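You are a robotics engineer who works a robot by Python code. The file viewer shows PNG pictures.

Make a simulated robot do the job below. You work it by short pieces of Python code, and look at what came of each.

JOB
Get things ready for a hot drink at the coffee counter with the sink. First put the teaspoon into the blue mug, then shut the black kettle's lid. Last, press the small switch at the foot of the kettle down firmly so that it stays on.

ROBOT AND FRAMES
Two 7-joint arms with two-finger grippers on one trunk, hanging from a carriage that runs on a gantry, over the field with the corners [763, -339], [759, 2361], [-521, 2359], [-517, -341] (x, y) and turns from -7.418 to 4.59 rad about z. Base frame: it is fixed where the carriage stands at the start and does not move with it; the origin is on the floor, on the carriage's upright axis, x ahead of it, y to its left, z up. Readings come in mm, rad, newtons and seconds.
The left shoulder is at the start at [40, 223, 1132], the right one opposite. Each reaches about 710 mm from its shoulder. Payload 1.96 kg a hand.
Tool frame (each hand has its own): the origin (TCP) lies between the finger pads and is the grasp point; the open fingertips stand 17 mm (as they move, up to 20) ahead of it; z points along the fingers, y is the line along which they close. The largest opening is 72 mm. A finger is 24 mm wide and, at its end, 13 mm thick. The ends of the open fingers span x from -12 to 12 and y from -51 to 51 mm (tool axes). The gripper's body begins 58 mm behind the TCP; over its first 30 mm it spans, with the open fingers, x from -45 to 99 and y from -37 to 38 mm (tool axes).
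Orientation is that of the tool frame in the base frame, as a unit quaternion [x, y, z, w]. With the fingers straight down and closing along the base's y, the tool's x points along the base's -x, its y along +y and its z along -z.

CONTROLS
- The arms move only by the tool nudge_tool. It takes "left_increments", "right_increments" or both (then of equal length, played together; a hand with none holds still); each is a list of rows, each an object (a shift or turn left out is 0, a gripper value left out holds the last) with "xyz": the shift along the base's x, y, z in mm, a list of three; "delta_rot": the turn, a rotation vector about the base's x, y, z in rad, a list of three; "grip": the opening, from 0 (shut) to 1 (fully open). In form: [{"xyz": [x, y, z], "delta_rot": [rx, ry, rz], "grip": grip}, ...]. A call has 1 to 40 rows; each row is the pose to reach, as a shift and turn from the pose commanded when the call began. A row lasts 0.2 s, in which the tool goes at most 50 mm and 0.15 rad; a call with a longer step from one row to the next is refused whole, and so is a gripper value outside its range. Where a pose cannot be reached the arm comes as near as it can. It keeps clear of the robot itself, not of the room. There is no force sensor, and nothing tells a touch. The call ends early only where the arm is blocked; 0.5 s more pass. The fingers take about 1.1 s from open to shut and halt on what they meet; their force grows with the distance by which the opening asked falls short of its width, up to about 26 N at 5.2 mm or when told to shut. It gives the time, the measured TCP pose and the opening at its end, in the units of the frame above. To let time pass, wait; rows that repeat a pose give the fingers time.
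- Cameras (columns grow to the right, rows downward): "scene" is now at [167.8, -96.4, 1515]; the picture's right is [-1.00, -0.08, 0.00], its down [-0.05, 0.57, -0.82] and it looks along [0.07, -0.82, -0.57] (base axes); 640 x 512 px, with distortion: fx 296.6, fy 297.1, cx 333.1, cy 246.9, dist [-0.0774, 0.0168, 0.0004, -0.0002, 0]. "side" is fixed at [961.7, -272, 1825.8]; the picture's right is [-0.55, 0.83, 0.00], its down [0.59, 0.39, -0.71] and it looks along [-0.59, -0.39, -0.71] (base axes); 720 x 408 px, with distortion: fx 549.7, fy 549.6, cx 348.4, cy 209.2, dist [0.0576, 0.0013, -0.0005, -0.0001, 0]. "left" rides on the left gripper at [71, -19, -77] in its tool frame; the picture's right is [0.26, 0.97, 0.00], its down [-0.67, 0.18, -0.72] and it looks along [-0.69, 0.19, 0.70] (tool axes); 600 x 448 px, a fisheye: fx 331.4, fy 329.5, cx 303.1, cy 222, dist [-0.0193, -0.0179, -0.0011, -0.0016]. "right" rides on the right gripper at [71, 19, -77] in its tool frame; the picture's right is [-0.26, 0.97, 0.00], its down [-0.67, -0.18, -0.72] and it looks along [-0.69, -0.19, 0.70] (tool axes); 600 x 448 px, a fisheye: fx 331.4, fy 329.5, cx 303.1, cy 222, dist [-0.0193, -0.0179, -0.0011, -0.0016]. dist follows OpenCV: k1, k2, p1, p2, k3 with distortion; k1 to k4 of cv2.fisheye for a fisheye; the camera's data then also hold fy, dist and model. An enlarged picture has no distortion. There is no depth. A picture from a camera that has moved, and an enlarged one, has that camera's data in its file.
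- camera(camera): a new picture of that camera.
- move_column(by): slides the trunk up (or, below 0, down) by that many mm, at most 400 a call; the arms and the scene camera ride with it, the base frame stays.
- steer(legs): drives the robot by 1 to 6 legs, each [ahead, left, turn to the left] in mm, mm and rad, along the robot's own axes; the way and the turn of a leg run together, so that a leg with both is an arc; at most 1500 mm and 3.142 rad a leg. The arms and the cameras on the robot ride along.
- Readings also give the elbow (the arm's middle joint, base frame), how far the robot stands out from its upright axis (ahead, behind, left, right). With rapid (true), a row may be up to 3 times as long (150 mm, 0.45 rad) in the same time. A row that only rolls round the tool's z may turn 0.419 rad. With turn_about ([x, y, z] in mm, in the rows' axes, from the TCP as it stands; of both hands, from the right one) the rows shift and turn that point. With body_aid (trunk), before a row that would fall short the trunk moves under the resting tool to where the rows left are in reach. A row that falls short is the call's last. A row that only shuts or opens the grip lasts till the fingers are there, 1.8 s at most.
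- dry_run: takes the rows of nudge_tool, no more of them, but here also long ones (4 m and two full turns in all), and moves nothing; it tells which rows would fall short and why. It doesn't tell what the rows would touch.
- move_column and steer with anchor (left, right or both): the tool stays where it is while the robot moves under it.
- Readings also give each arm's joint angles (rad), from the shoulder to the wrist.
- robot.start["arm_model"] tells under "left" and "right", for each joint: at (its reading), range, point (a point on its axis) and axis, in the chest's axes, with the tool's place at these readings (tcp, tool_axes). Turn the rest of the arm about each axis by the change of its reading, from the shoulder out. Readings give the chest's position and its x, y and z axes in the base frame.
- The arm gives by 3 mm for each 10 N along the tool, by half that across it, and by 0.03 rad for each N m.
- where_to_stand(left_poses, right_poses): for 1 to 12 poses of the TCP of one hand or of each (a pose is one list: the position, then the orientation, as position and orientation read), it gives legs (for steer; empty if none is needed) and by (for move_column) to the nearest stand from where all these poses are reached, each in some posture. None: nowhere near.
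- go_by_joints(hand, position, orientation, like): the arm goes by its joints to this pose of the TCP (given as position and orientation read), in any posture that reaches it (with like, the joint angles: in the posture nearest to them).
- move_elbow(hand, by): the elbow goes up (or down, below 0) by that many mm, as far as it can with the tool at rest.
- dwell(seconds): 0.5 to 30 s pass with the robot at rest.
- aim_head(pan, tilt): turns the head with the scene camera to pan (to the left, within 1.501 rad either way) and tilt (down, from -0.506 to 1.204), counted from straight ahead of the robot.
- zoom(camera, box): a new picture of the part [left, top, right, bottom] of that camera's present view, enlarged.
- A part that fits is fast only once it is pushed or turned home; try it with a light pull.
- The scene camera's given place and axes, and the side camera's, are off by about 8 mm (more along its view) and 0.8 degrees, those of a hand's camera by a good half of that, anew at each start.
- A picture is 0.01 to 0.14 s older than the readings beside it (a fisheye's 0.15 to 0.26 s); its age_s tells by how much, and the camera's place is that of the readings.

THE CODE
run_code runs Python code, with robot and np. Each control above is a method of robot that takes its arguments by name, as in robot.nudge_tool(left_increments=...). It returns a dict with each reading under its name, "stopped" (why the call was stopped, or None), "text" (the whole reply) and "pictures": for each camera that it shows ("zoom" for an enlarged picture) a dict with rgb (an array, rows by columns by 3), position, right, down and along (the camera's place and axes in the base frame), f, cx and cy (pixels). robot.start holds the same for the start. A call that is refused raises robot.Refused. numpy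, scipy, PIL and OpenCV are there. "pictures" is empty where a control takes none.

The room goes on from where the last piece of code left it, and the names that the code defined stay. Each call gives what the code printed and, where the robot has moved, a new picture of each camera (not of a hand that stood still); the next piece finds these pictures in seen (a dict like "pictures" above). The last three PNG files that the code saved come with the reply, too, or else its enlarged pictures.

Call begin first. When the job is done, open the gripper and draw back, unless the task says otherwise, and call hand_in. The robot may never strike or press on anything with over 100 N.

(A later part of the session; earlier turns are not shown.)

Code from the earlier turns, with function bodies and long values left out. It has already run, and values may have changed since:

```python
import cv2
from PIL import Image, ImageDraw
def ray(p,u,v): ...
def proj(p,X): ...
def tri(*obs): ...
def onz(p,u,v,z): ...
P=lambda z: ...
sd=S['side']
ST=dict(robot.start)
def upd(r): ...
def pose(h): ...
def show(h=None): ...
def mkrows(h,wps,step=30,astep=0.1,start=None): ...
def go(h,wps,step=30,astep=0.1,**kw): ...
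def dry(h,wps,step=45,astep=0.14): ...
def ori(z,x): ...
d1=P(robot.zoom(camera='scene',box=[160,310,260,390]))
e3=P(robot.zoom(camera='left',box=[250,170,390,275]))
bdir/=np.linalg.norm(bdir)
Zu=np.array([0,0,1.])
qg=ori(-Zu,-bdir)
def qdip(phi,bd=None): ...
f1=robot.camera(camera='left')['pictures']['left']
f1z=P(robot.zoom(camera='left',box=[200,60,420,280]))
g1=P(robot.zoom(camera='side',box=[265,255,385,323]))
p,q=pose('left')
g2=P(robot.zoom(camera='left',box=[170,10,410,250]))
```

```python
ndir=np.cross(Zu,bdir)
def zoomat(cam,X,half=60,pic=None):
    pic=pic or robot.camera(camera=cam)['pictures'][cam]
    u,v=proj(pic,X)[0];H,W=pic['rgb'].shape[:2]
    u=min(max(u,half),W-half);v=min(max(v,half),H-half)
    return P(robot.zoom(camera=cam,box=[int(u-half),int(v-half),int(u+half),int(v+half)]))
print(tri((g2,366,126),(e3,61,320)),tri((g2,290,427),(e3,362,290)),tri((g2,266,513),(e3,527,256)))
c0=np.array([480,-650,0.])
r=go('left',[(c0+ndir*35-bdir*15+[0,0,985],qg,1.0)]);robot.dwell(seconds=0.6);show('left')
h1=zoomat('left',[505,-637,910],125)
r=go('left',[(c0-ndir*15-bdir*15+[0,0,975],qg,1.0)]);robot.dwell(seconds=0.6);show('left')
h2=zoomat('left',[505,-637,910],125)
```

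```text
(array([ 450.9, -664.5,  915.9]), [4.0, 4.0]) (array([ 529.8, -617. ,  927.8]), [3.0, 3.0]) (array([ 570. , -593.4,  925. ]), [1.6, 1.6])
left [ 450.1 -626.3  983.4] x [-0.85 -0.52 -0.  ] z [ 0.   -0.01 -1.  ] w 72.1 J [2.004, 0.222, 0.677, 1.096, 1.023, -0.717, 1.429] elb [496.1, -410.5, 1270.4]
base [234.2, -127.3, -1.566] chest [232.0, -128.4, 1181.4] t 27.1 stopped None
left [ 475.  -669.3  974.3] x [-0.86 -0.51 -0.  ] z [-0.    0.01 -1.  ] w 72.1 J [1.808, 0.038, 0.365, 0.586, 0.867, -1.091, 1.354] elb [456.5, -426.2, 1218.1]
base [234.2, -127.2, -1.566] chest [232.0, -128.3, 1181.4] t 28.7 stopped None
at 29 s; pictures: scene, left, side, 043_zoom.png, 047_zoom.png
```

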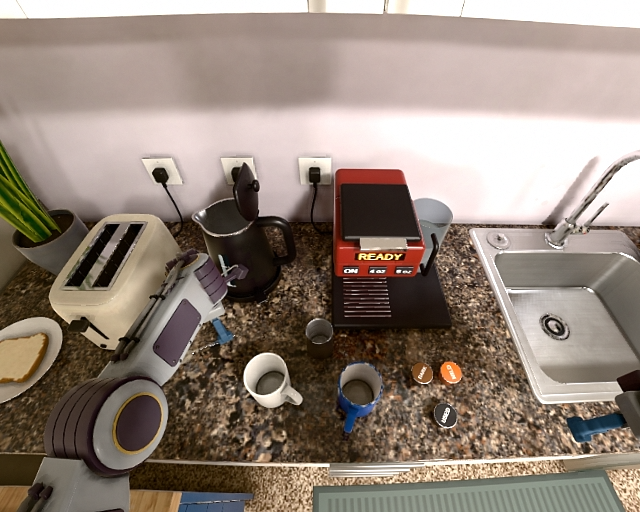

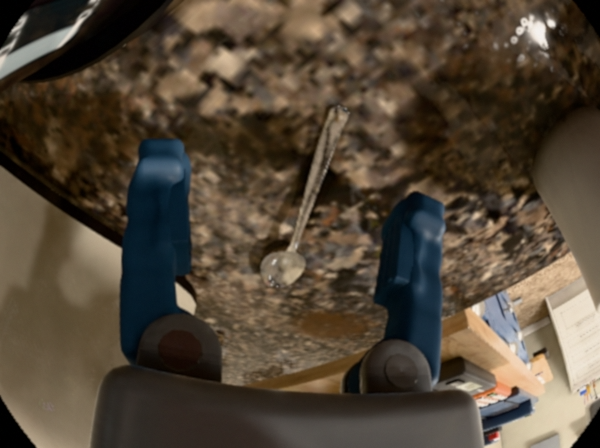

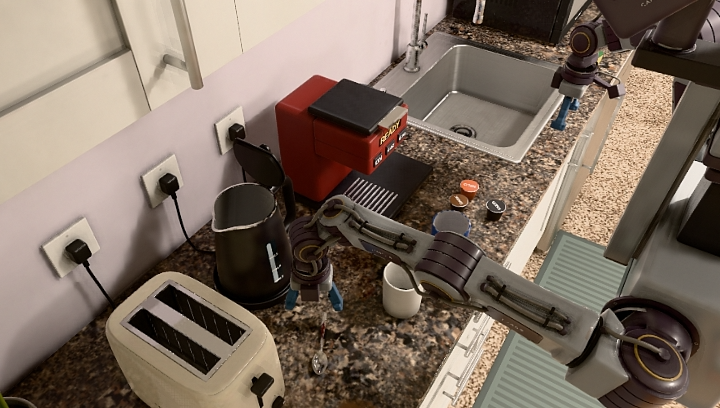

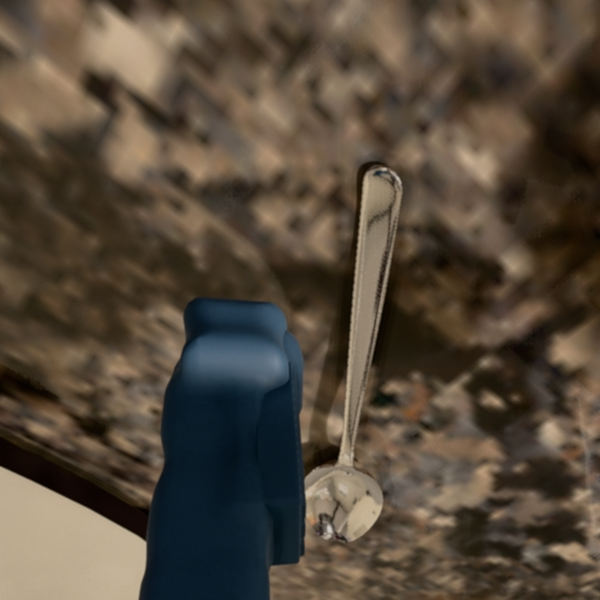

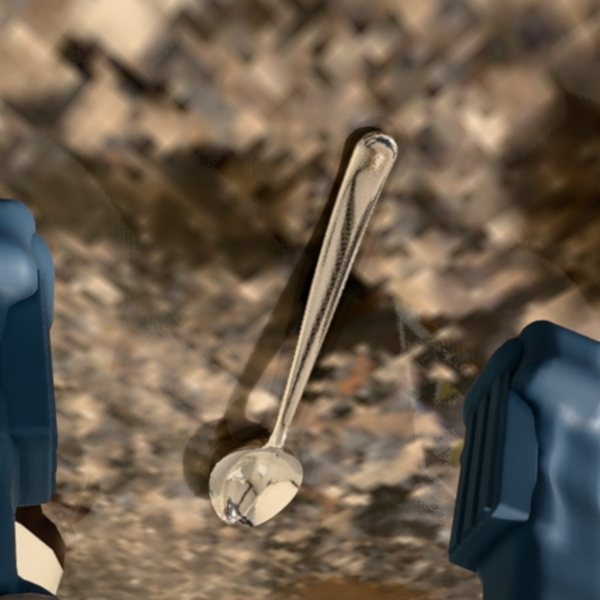

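```python
print('end',tri((g2,366,126),(h1,384,166),(h2,381,132)))
print('neck',tri((g2,290,427),(h1,345,465),(h2,273,448)))
print('tip',tri((g2,266,513),(h1,336,542),(h2,243,527)))
def ortho(p,z,xr,yr,res=0.5):
    xs=np.arange(xr[0],xr[1],res);ys=np.arange(yr[0],yr[1],res)
    X,Y=np.meshgrid(xs,ys);uv=proj(p,np.stack([X.ravel(),Y.ravel(),np.full(X.size,z)],1)).astype(np.float32)
    return cv2.remap(p['rgb'],uv[:,0].reshape(X.shape),uv[:,1].reshape(X.shape),cv2.INTER_LINEAR)
def ncc(A,B):
    A=A.mean(2);B=B.mean(2);m=(A>0)&(B>0);A=A[m]-A[m].mean();B=B[m]-B[m].mean();return (A*B).sum()/np.sqrt((A*A).sum()*(B*B).sum())
for pa,pb in[(h1,h2),(g2,h1),(g2,h2)]:
    sc=[(round(ncc(ortho(pa,z,(425,470),(-650,-615)),ortho(pb,z,(425,470),(-650,-615))),3),z) for z in range(895,925)]
    print(sorted(sc)[-3:])
p,q=pose('left')
print(q.inv().apply(h2['position']-p))
```

```text
end (array([ 454.8, -665.5,  917.5]), [0.7, 0.5, 0.3])
neck (array([ 533.5, -617.9,  927.1]), [1.4, 1.3, 0.4])
tip (array([ 570. , -595.9,  927.2]), [1.4, 1.4, 0.1])
[(np.float64(0.786), 917), (np.float64(0.789), 915), (np.float64(0.791), 916)]
[(np.float64(0.705), 916), (np.float64(0.706), 918), (np.float64(0.707), 917)]
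[(np.float64(0.944), 911), (np.float64(0.946), 913), (np.float64(0.948), 912)]
[ 71.87567005 -19.67103464 -77.27967683]
at 29 s; pictures: none, as the robot has not moved
```

```python
E=np.array([454.8,-665.5,917.5]);N=np.array([533.5,-617.9,927.1])
bdir=(N-E)*[1,1,0];bdir/=np.linalg.norm(bdir);ndir=np.cross(Zu,bdir);print(bdir)
def onplane(p,u,v,X0,n):
    o,d=ray(p,u,v);return o+d*((X0-o)@n)/(d@n)
for nm,p,pts in[('e3',e3,[(61,320),(80,314),(100,309),(150,303),(200,302),(250,300),(300,297),(362,290),(527,256)]),('d1',d1,[(482,150),(460,162),(430,176),(390,193),(350,208),(300,228),(260,245),(219,265),(88,331)])]:
    print(nm,[(round(float((X-E)@bdir)),round(float(X[2]),1)) for X in[onplane(p,u,v,E,ndir) for u,v in pts]])
Image.fromarray(e3['rgb'][250:370,40:400]).resize((1440,480),Image.LANCZOS).save('c1.png')
Image.fromarray(d1['rgb'][120:290,200:500]).resize((1200,680),Image.LANCZOS).save('c2.png')
```

```text
[0.8556648  0.51753043 0.        ]
e3 [(-8, 910.2), (-2, 909.2), (4, 908.8), (21, 910.4), (37, 914.2), (53, 917.4), (68, 920.2), (87, 922.2), (135, 921.2)]
d1 [(5, 910.5), (14, 909.9), (25, 910.5), (40, 912.5), (53, 915.7), (70, 918.9), (84, 920.7), (98, 920.9), (142, 920.4)]
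at 29 s; pictures: c1.png, c2.png
```

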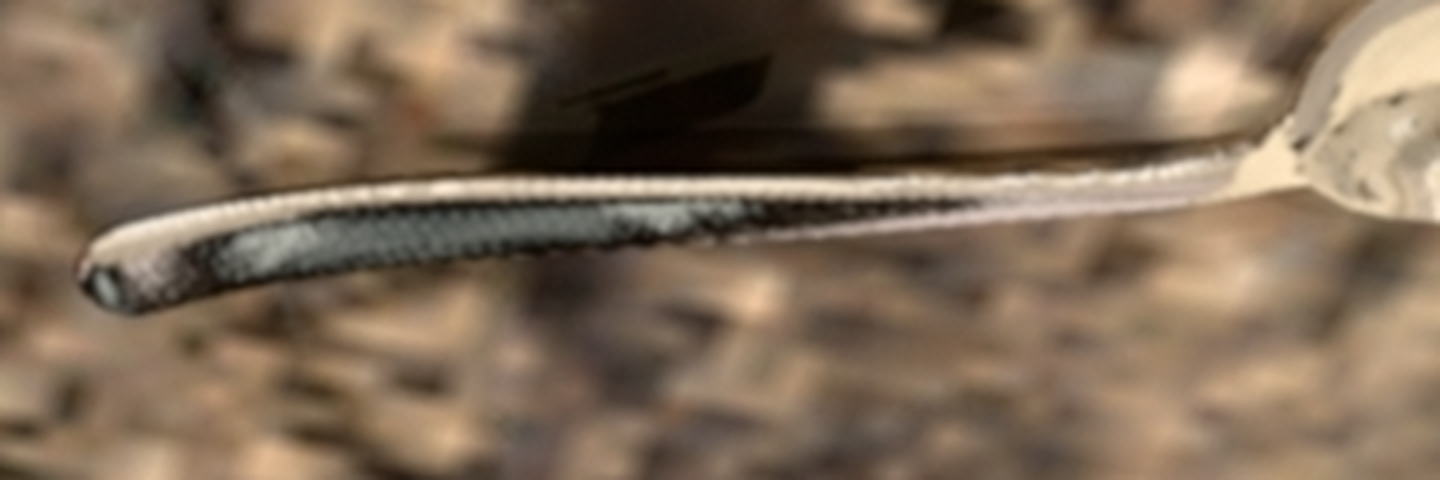

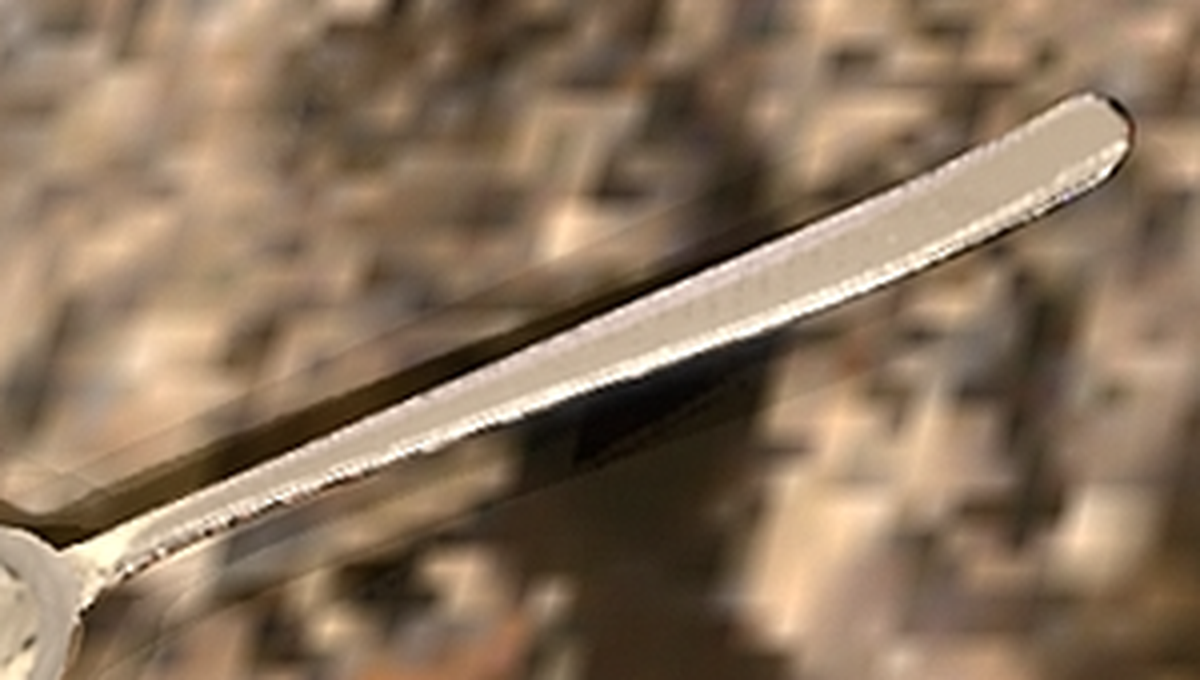

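```python
def rd():
    return upd(robot.dwell(seconds=0.5))
rd()
qg=ori(-Zu,-bdir)
G=E+42*bdir
r=go('left',[([G[0],G[1],975],qg,0.35),([G[0],G[1],975],qg,0.35),([G[0],G[1],975],qg,0.35),([G[0],G[1],946],qg,0.35)],step=12);rd();show('left')
k1=P(robot.zoom(camera='left',box=[200,60,420,280]))
k2=P(robot.zoom(camera='side',box=[265,290,385,358]))
print(proj(k1,[E,G+[0,0,3],N]))
```

```text
left [ 489.  -646.4  946.5] x [-0.85 -0.52  0.  ] z [-0.  0. -1.] w 25.1 J [1.852, 0.204, 0.585, 0.855, 0.96, -0.794, 1.304] elb [495.6, -421.8, 1233.7]
base [234.2, -127.3, -1.566] chest [232.0, -128.4, 1181.4] t 32.5 stopped None
[[360.7479845   47.00574209]
 [275.09173937 321.07485644]
 [209.96365255 538.63985974]]
at 33 s; pictures: scene, left, side, 052_zoom.png, 053_zoom.png
```

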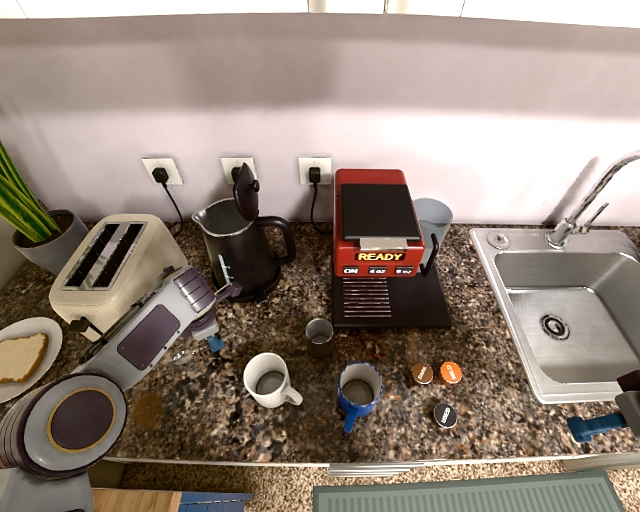

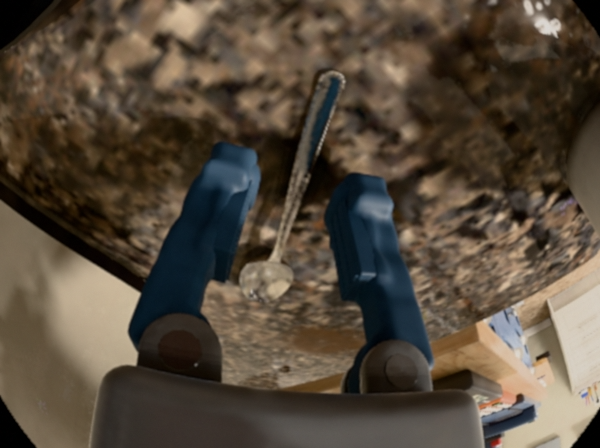

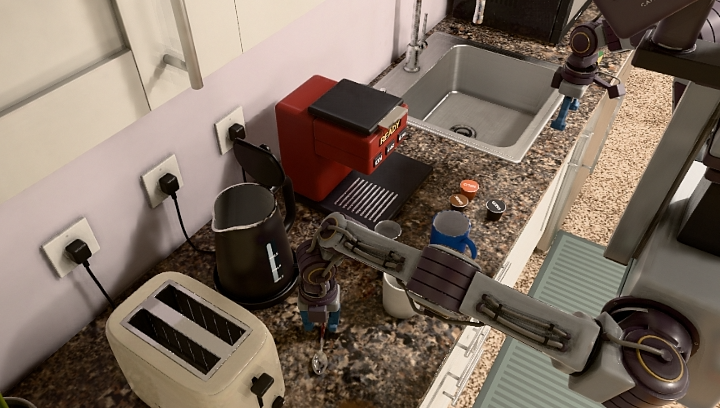

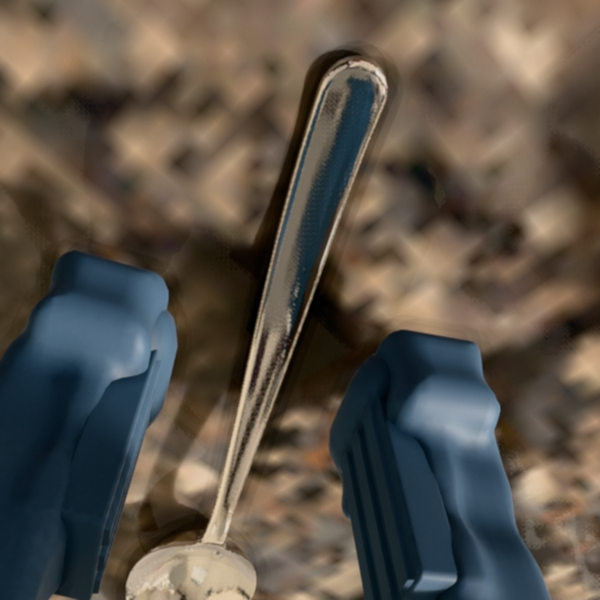

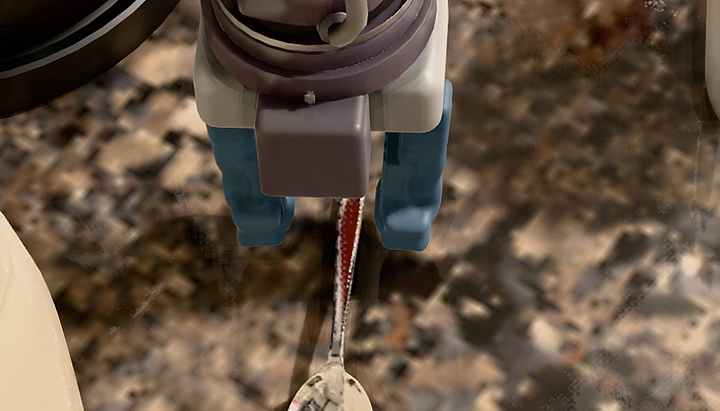

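```python
def nd(h,xyz=(0,0,0),rot=(0,0,0),grip=None,n=1,hold=0):
    rows=[]
    for i in range(1,n+1):
        row={'xyz':[float(x)*i/n for x in xyz],'delta_rot':[float(x)*i/n for x in rot]}
        if grip is not None: row['grip']=float(grip)
        rows.append(row)
    rows+= [rows[-1]]*hold
    r=upd(robot.nudge_tool(**{h+'_increments':rows}))
    if r['stopped']: print('STOPPED',r['stopped'])
    return r
nd('left',(1.3,3.2,-4),grip=0.25,hold=2);rd();print(ST['left_position'],ST['left_gripper_width'])
z0=ST['left_position'][2];cmd=z0
for i in range(8):
    nd('left',(0,0,-1.5),hold=1);rd();cmd-=1.5
    print(round(cmd,1),ST['left_position'],ST['left_orientation'])
    if ST['left_position'][2]-cmd>1.3: break
k1=P(robot.zoom(camera='left',box=[200,60,420,280]))
```

```text
[490.2, -642.3, 943.1] 18.1
941.6 [490.7, -640.7, 942.1] [-0.269, 0.963, 0.001, 0.002]
940.1 [490.4, -643.5, 939.0] [-0.269, 0.963, 0.001, 0.002]
938.6 [490.4, -642.2, 937.9] [-0.269, 0.963, 0.001, 0.002]
937.1 [492.0, -642.8, 937.0] [-0.269, 0.963, 0.001, 0.002]
935.6 [490.5, -642.5, 935.0] [-0.269, 0.963, 0.001, 0.002]
934.1 [490.3, -642.1, 935.3] [-0.269, 0.963, 0.001, 0.002]
932.6 [490.9, -642.7, 932.5] [-0.269, 0.963, 0.001, 0.002]
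931.1 [490.6, -643.4, 929.7] [-0.269, 0.963, 0.001, 0.002]
at 42 s; pictures: scene, left, side, 073_zoom.png
```

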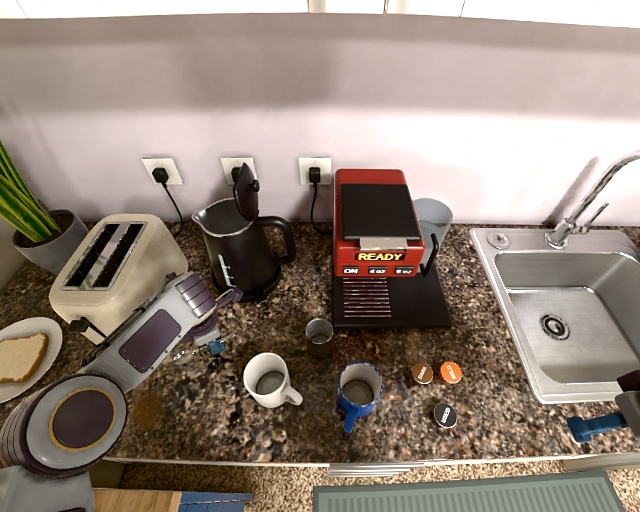

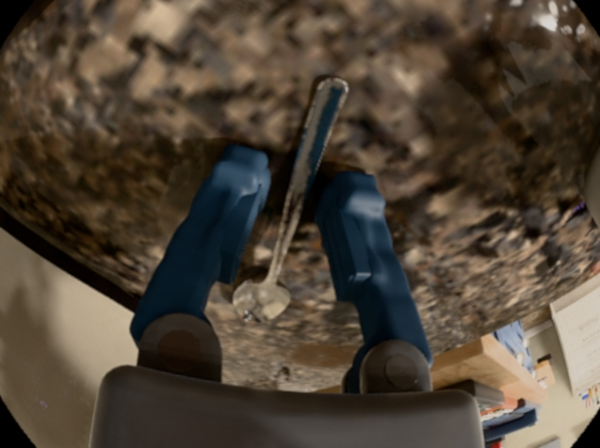

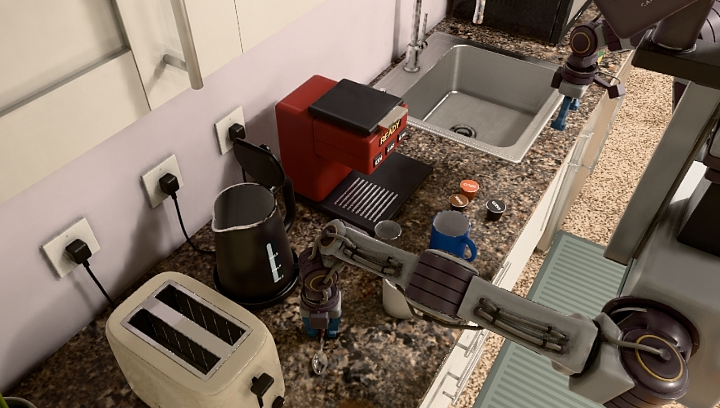

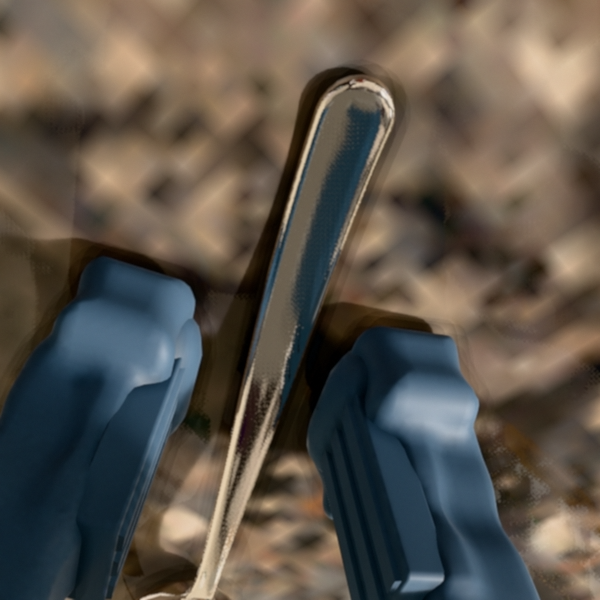

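```python
cmd=930.7
for i in range(4):
    nd('left',(0,0,-1.2),hold=1);z1_=ST['left_position'][2];rd();cmd-=1.2
    print(round(cmd,1),z1_,ST['left_position'],ST['left_orientation'],ST['left_joint angles'],ST['left_gripper_width'])
    if ST['left_position'][2]-cmd>1.6: break
k1=P(robot.zoom(camera='left',box=[200,60,420,280]))
```

```text
929.5 928.8 [489.9, -642.9, 928.7] [-0.269, 0.963, 0.001, 0.002] [1.822, 0.22, 0.6, 0.876, 0.944, -0.745, 1.318] 18.1
928.3 928.4 [489.9, -642.9, 928.4] [-0.269, 0.963, 0.001, 0.002] [1.822, 0.22, 0.6, 0.876, 0.942, -0.744, 1.318] 18.1
927.1 928.4 [489.9, -642.9, 928.4] [-0.269, 0.963, 0.001, 0.002] [1.822, 0.22, 0.6, 0.876, 0.942, -0.744, 1.318] 18.1
925.9 928.4 [490.0, -643.1, 928.3] [-0.269, 0.963, 0.001, 0.002] [1.819, 0.215, 0.597, 0.867, 0.942, -0.752, 1.316] 18.1
at 46 s; pictures: scene, side, 083_zoom.png
```

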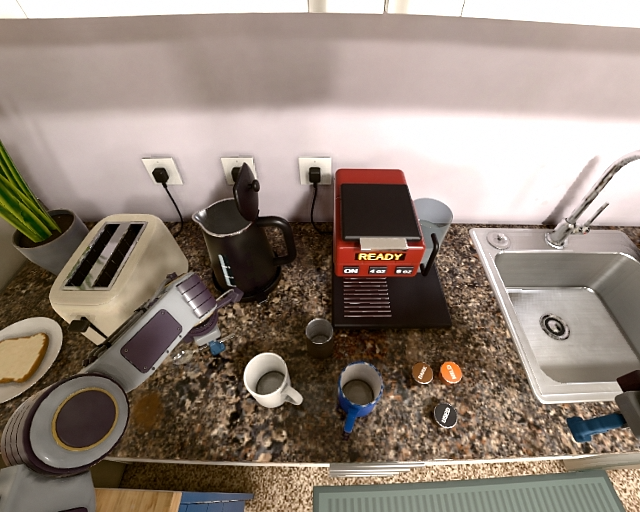

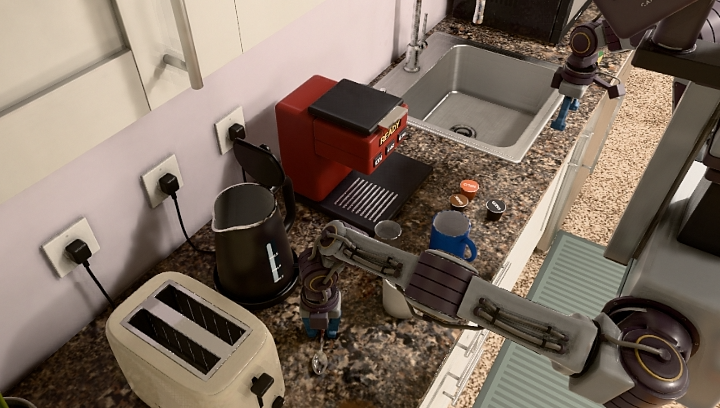

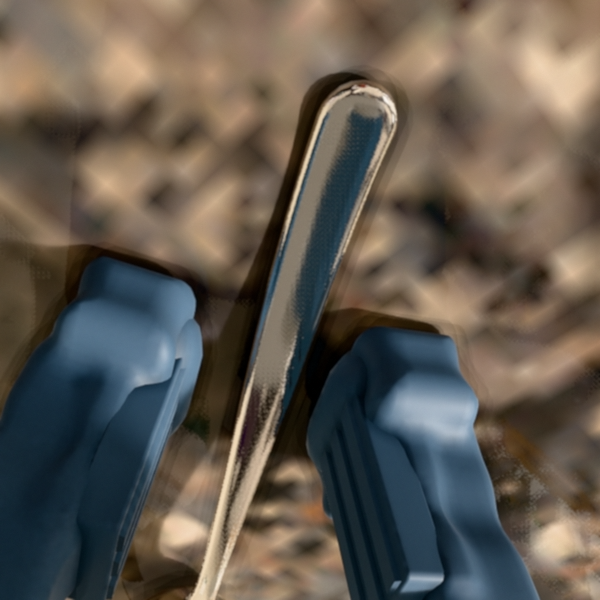

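```python
nd('left',(-0.4,0.7,3.2),hold=1);print(ST['left_position'])
nd('left',grip=0.0);rd();print(ST['left_position'],ST['left_gripper_width'])
k1=P(robot.zoom(camera='left',box=[180,60,440,340]))
nd('left',(0,0,30),n=4);rd();print(ST['left_position'],ST['left_gripper_width'])
k2=P(robot.zoom(camera='left',box=[180,60,440,340]))
```

```text
[490.0, -643.0, 928.4]
[489.9, -643.2, 929.2] 5.9
[489.9, -642.0, 959.4] 0.3
at 50 s; pictures: scene, left, side, 088_zoom.png, 091_zoom.png
```

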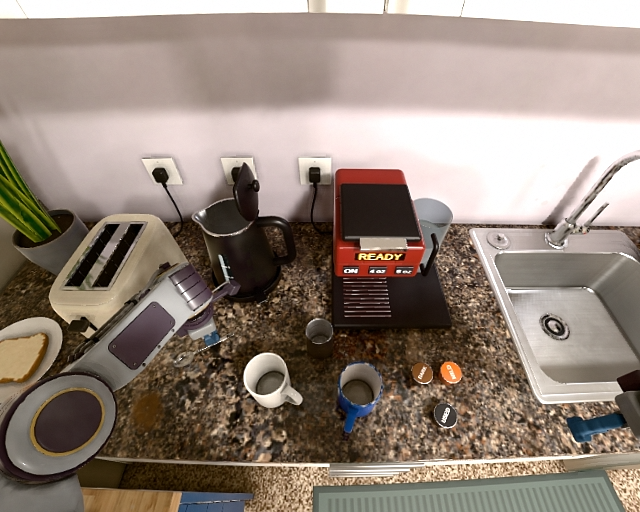

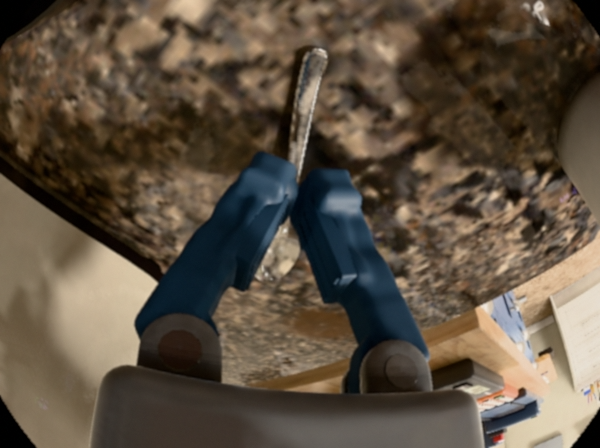

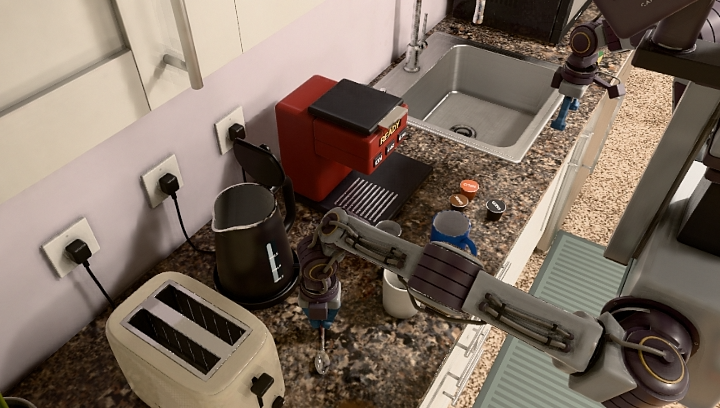

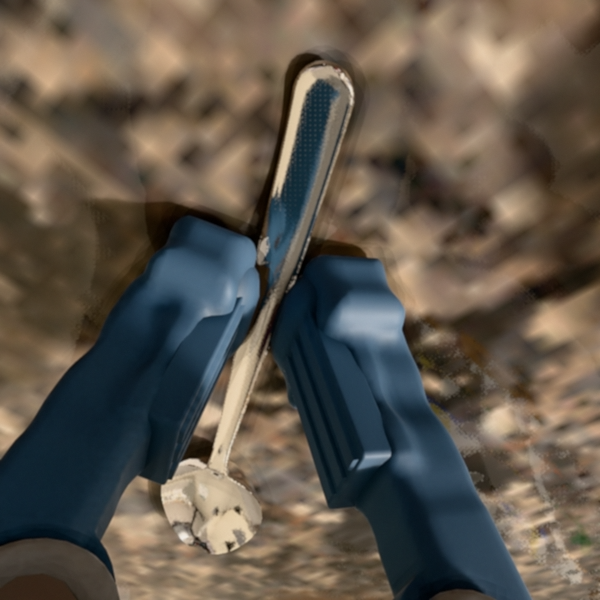

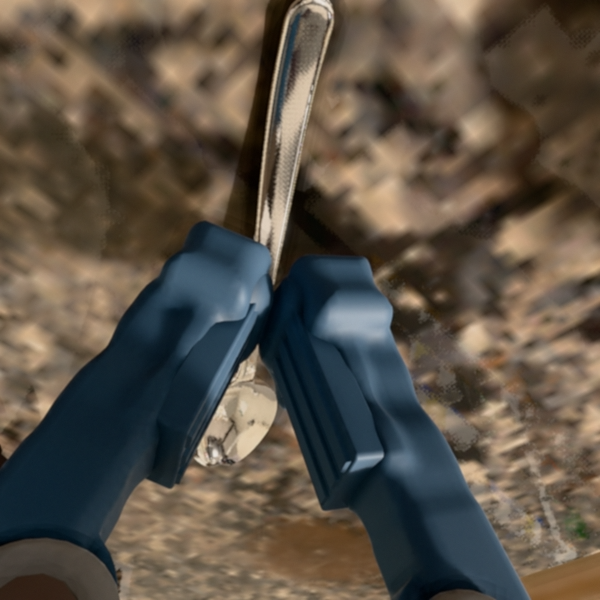

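```python
T=np.array([520,-540,1160.])
v=np.array(sd['position'])-T;v/=np.linalg.norm(v)
qv=ori(np.cross(np.cross(v,-Zu),v),-v)
print(qv.as_matrix().round(2))
r=go('left',[([490,-620,1060],qg),([510,-560,1150],qg)])
dry('left',[(T,qv)])
```

```text
[[-0.52 -0.52  0.68]
 [-0.32  0.85  0.41]
 [-0.79 -0.   -0.61]]
every row is in reach
at 52 s; pictures: scene, left, side
```

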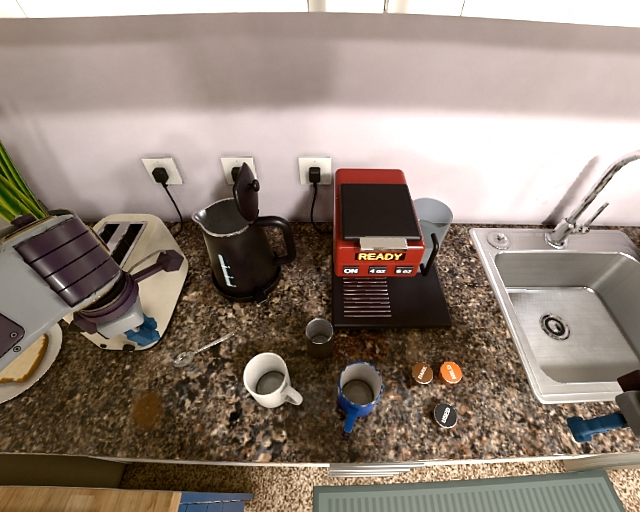

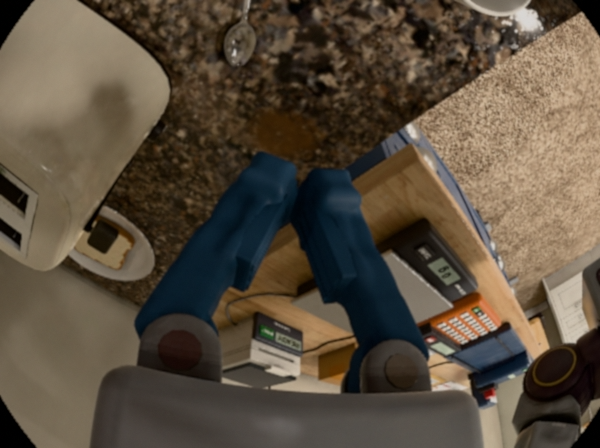

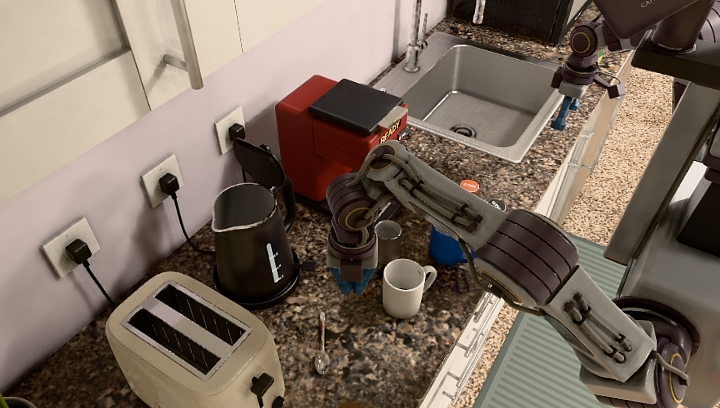

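```python
r=go('left',[(T,qv)]);rd();show('left')
p,q=pose('left')
u,v=proj(sd,p+q.apply([0,0,5]))[0]
m1=P(robot.zoom(camera='side',box=[int(u-45),int(v-22),int(u+45),int(v+29)]))
print(m1['f']/np.linalg.norm(p-sd['position']),proj(m1,[p,p+q.apply([0,0,20])]))
nd('left',grip=0.09);rd();print(ST['left_gripper_width'])
m2=P(robot.zoom(camera='side',box=[int(u-45),int(v-22),int(u+45),int(v+29)]))
```

```text
left [ 520.4 -539.7 1159.6] x [-0.52 -0.32 -0.79] z [ 0.68  0.41 -0.61] w 0.3 J [2.231, -0.415, -0.764, 1.107, -1.1, -1.669, 2.848] elb [372.1, -371.4, 1315.2]
base [234.2, -127.3, -1.566] chest [233.4, -127.1, 1179.9] t 56.9 stopped None
5.224192279714322 [[366.72635342 151.94507674]
 [363.24949321 258.5097701 ]]
5.9
at 58 s; pictures: scene, left, side, 098_zoom.png, 101_zoom.png
```

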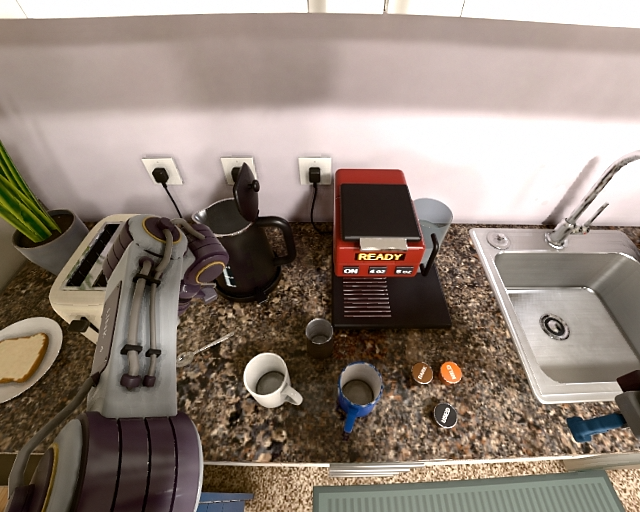

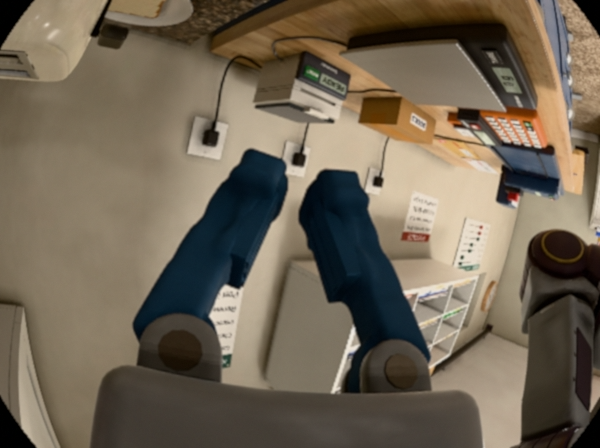

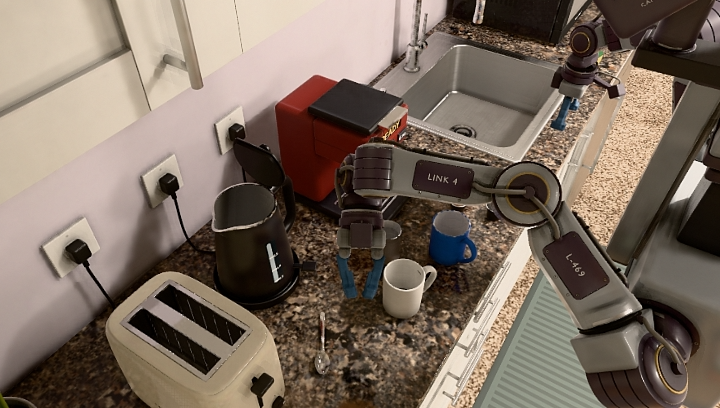

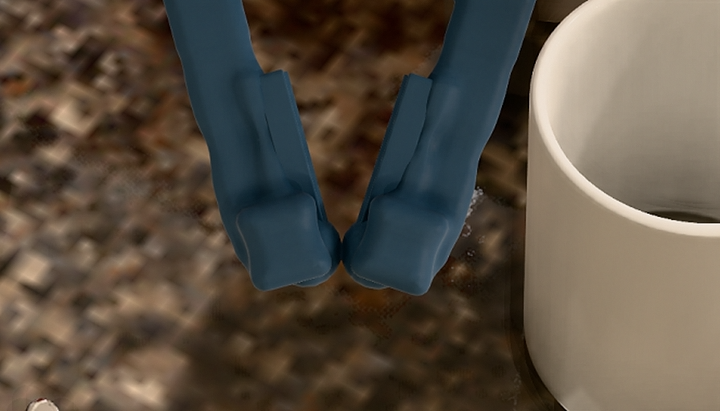

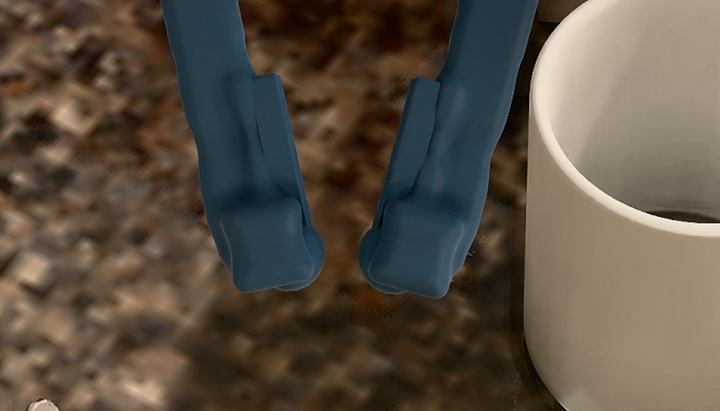

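```python
r=go('left',[([510,-560,1150],qg,0.5)]);show('left')
r=go('left',[([500,-630,1040],qg),([495,-640,985],qg)]);rd();show('left')
n1=P(robot.zoom(camera='left',box=[170,30,430,290]))
```

```text
left [ 509.3 -558.7 1151.2] x [-0.85 -0.52  0.  ] z [-0.  0. -1.] w 35.9 J [2.552, -0.141, -0.609, 1.408, -1.03, -1.065, 2.613] elb [434.3, -329.7, 1386.9]
base [234.2, -127.3, -1.566] chest [233.4, -127.0, 1179.8] t 60.7 stopped None
left [ 497.3 -642.7  984.7] x [-0.86 -0.51  0.  ] z [-0.  0. -1.] w 35.9 J [2.019, -0.049, -0.456, 1.025, -0.742, -0.904, 2.559] elb [455.9, -411.9, 1270.3]
base [234.2, -127.3, -1.566] chest [233.4, -127.1, 1179.8] t 63.2 stopped None
at 63 s; pictures: scene, left, side, 106_zoom.png
```

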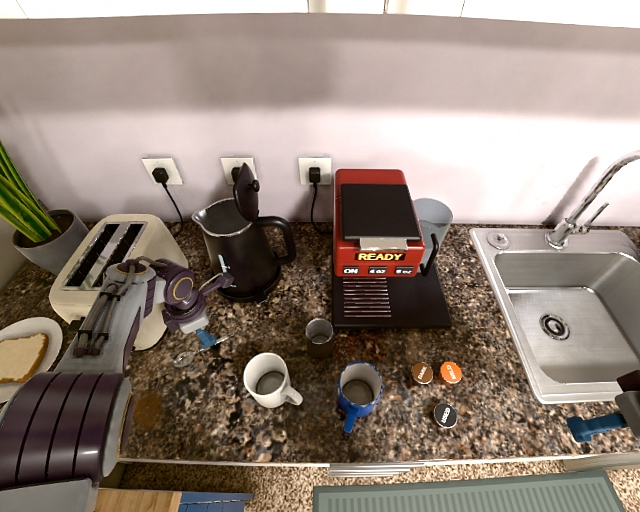

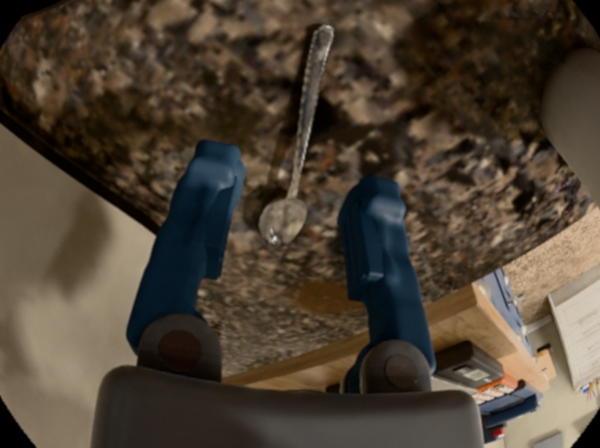

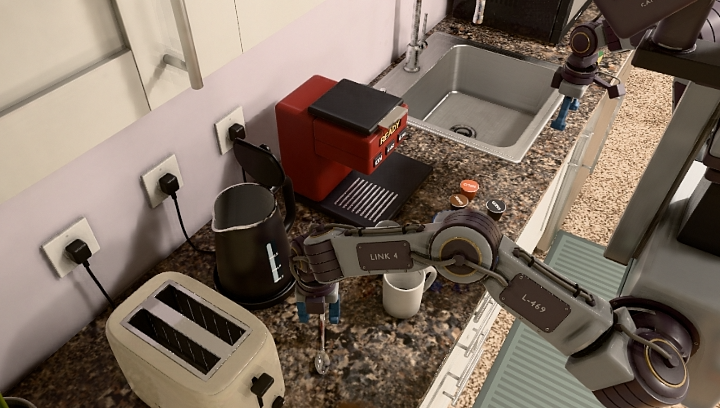

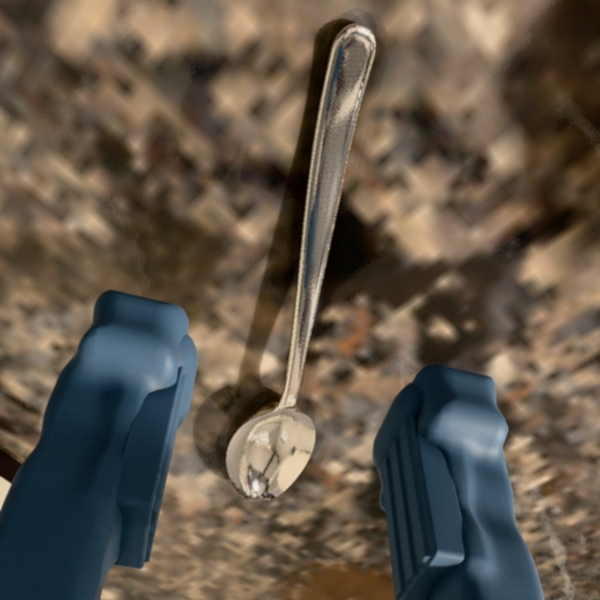

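```python
E=onz(n1,359,25,917.5);N=onz(n1,285,407,927.1);Tp=onz(n1,255,499,927.2);print(E,N,Tp)
bdir=(N-E)*[1,1,0];print(np.linalg.norm(bdir));bdir/=np.linalg.norm(bdir);ndir=np.cross(Zu,bdir);print(bdir)
qg=ori(-Zu,-bdir);G=E+61*bdir;print(G)
dry('left',[([G[0],G[1],930],qg),([480,-560,1130],qg),([300,-540,1150],qdip(0.7)),([180,-537,1150],qdip(1.25)),([180,-537,1005],qdip(1.25))],step=100,astep=0.4)
r=go('left',[([G[0],G[1],960],qg,0.3),([G[0],G[1],942],qg,0.3)],step=10);rd();show('left')
k1=P(robot.zoom(camera='left',box=[170,30,430,330]))
```

```text
[ 458.9 -669.2  917.5] [ 533.  -616.   927.1] [ 569.  -594.5  927.2]
91.21978951959936
[0.81232373 0.58320678 0.        ]
[ 508.45174775 -633.62438623  917.5       ]
every row is in reach
left [ 507.  -630.6  943.3] x [-0.81 -0.58 -0.  ] z [ 0.  0. -1.] w 21.9 J [1.958, -0.075, -0.511, 1.094, -0.724, -0.777, 2.599] elb [448.2, -417.8, 1256.2]
base [234.2, -127.3, -1.566] chest [232.7, -127.6, 1178.5] t 65.5 stopped None
at 65 s; pictures: scene, left, side, 111_zoom.png
```

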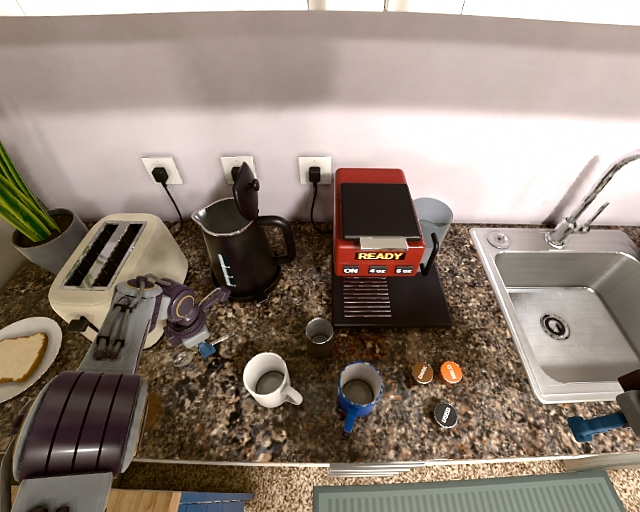

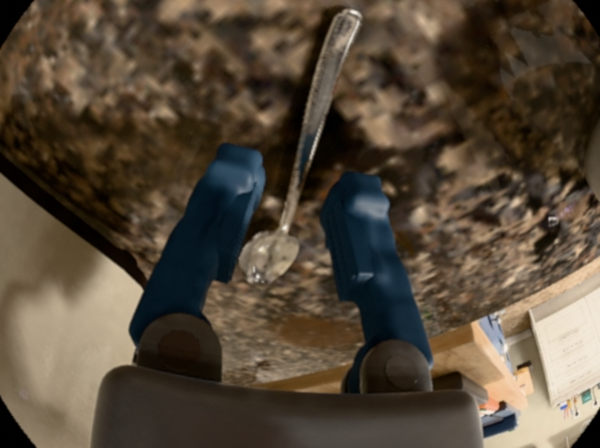

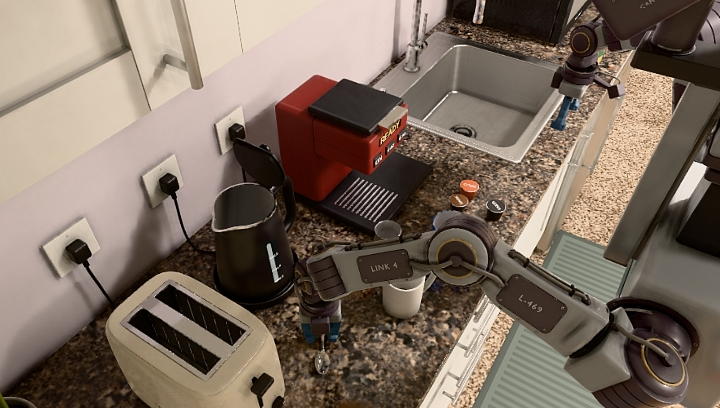

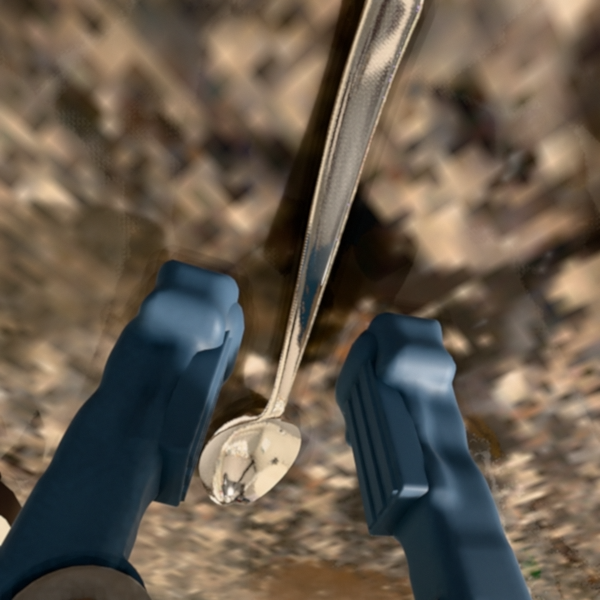

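```python
p,q=pose('left')
for uv,z in[((335,180),921),((305,310),925),((273,415),927)]: print(q.inv().apply(onz(k1,*uv,z)-p).round(1))
off=q.inv().apply(onz(k1,305,310,925)-p)[1]
d=q.apply([0,off,0]);d[2]=931-p[2]
nd('left',d,n=3,hold=1);rd();print(ST['left_position'])
cmd=931
for i in range(4):
    nd('left',(0,0,-1.2),hold=1);rd();cmd-=1.2
    print(round(cmd,1),ST['left_position'])
    if ST['left_position'][2]-cmd>1.2: break
k1=P(robot.zoom(camera='left',box=[170,30,430,330]))
```

```text
[30.1 -3.3 22.2]
[ 2.9 -1.7 18.3]
[-29.3  -1.4  16.4]
[507.8, -633.4, 930.6]
929.8 [508.1, -633.1, 929.6]
928.6 [508.0, -633.1, 929.6]
927.4 [508.0, -633.1, 929.6]
at 70 s; pictures: scene, left, side, 121_zoom.png
```

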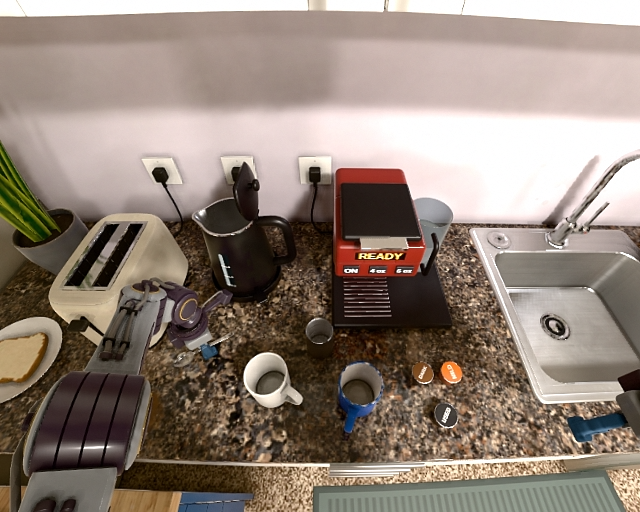

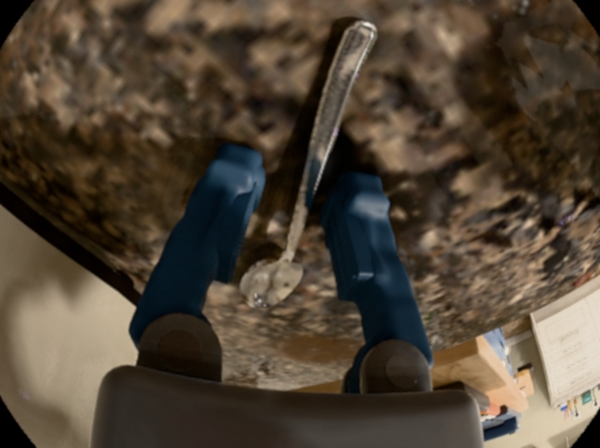

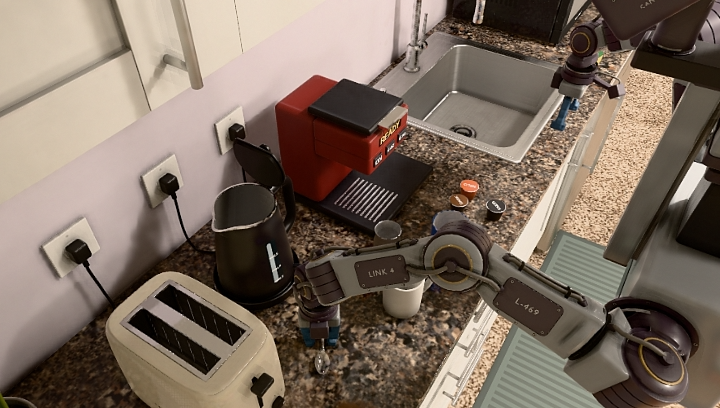

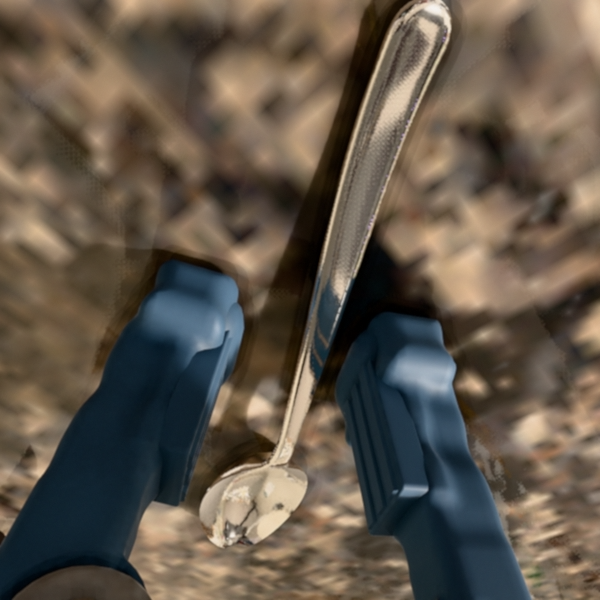

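```python
p,q=pose('left')
nd('left',(0,0,4),hold=1)
nd('left',q.apply([0,3.6,0]),hold=1)
nd('left',(0,0,-2.2),hold=1);rd();print(ST['left_position'])
k0=P(robot.zoom(camera='left',box=[170,30,430,330]))
upd(robot.nudge_tool(left_increments=[{'grip':0.2},{'grip':0.13},{'grip':0.0}]));rd();print(ST['left_position'],ST['left_gripper_width'])
k1=P(robot.zoom(camera='left',box=[170,30,430,330]))
nd('left',(0,0,15),n=5);rd();print(ST['left_position'],ST['left_gripper_width'])
k2=P(robot.zoom(camera='left',box=[170,30,430,330]))
```

```text
[504.8, -629.3, 929.7]
[504.4, -631.3, 929.1] 6.6
[506.1, -629.1, 943.7] 6.6
at 77 s; pictures: scene, left, side, 127_zoom.png, 130_zoom.png, 133_zoom.png
```

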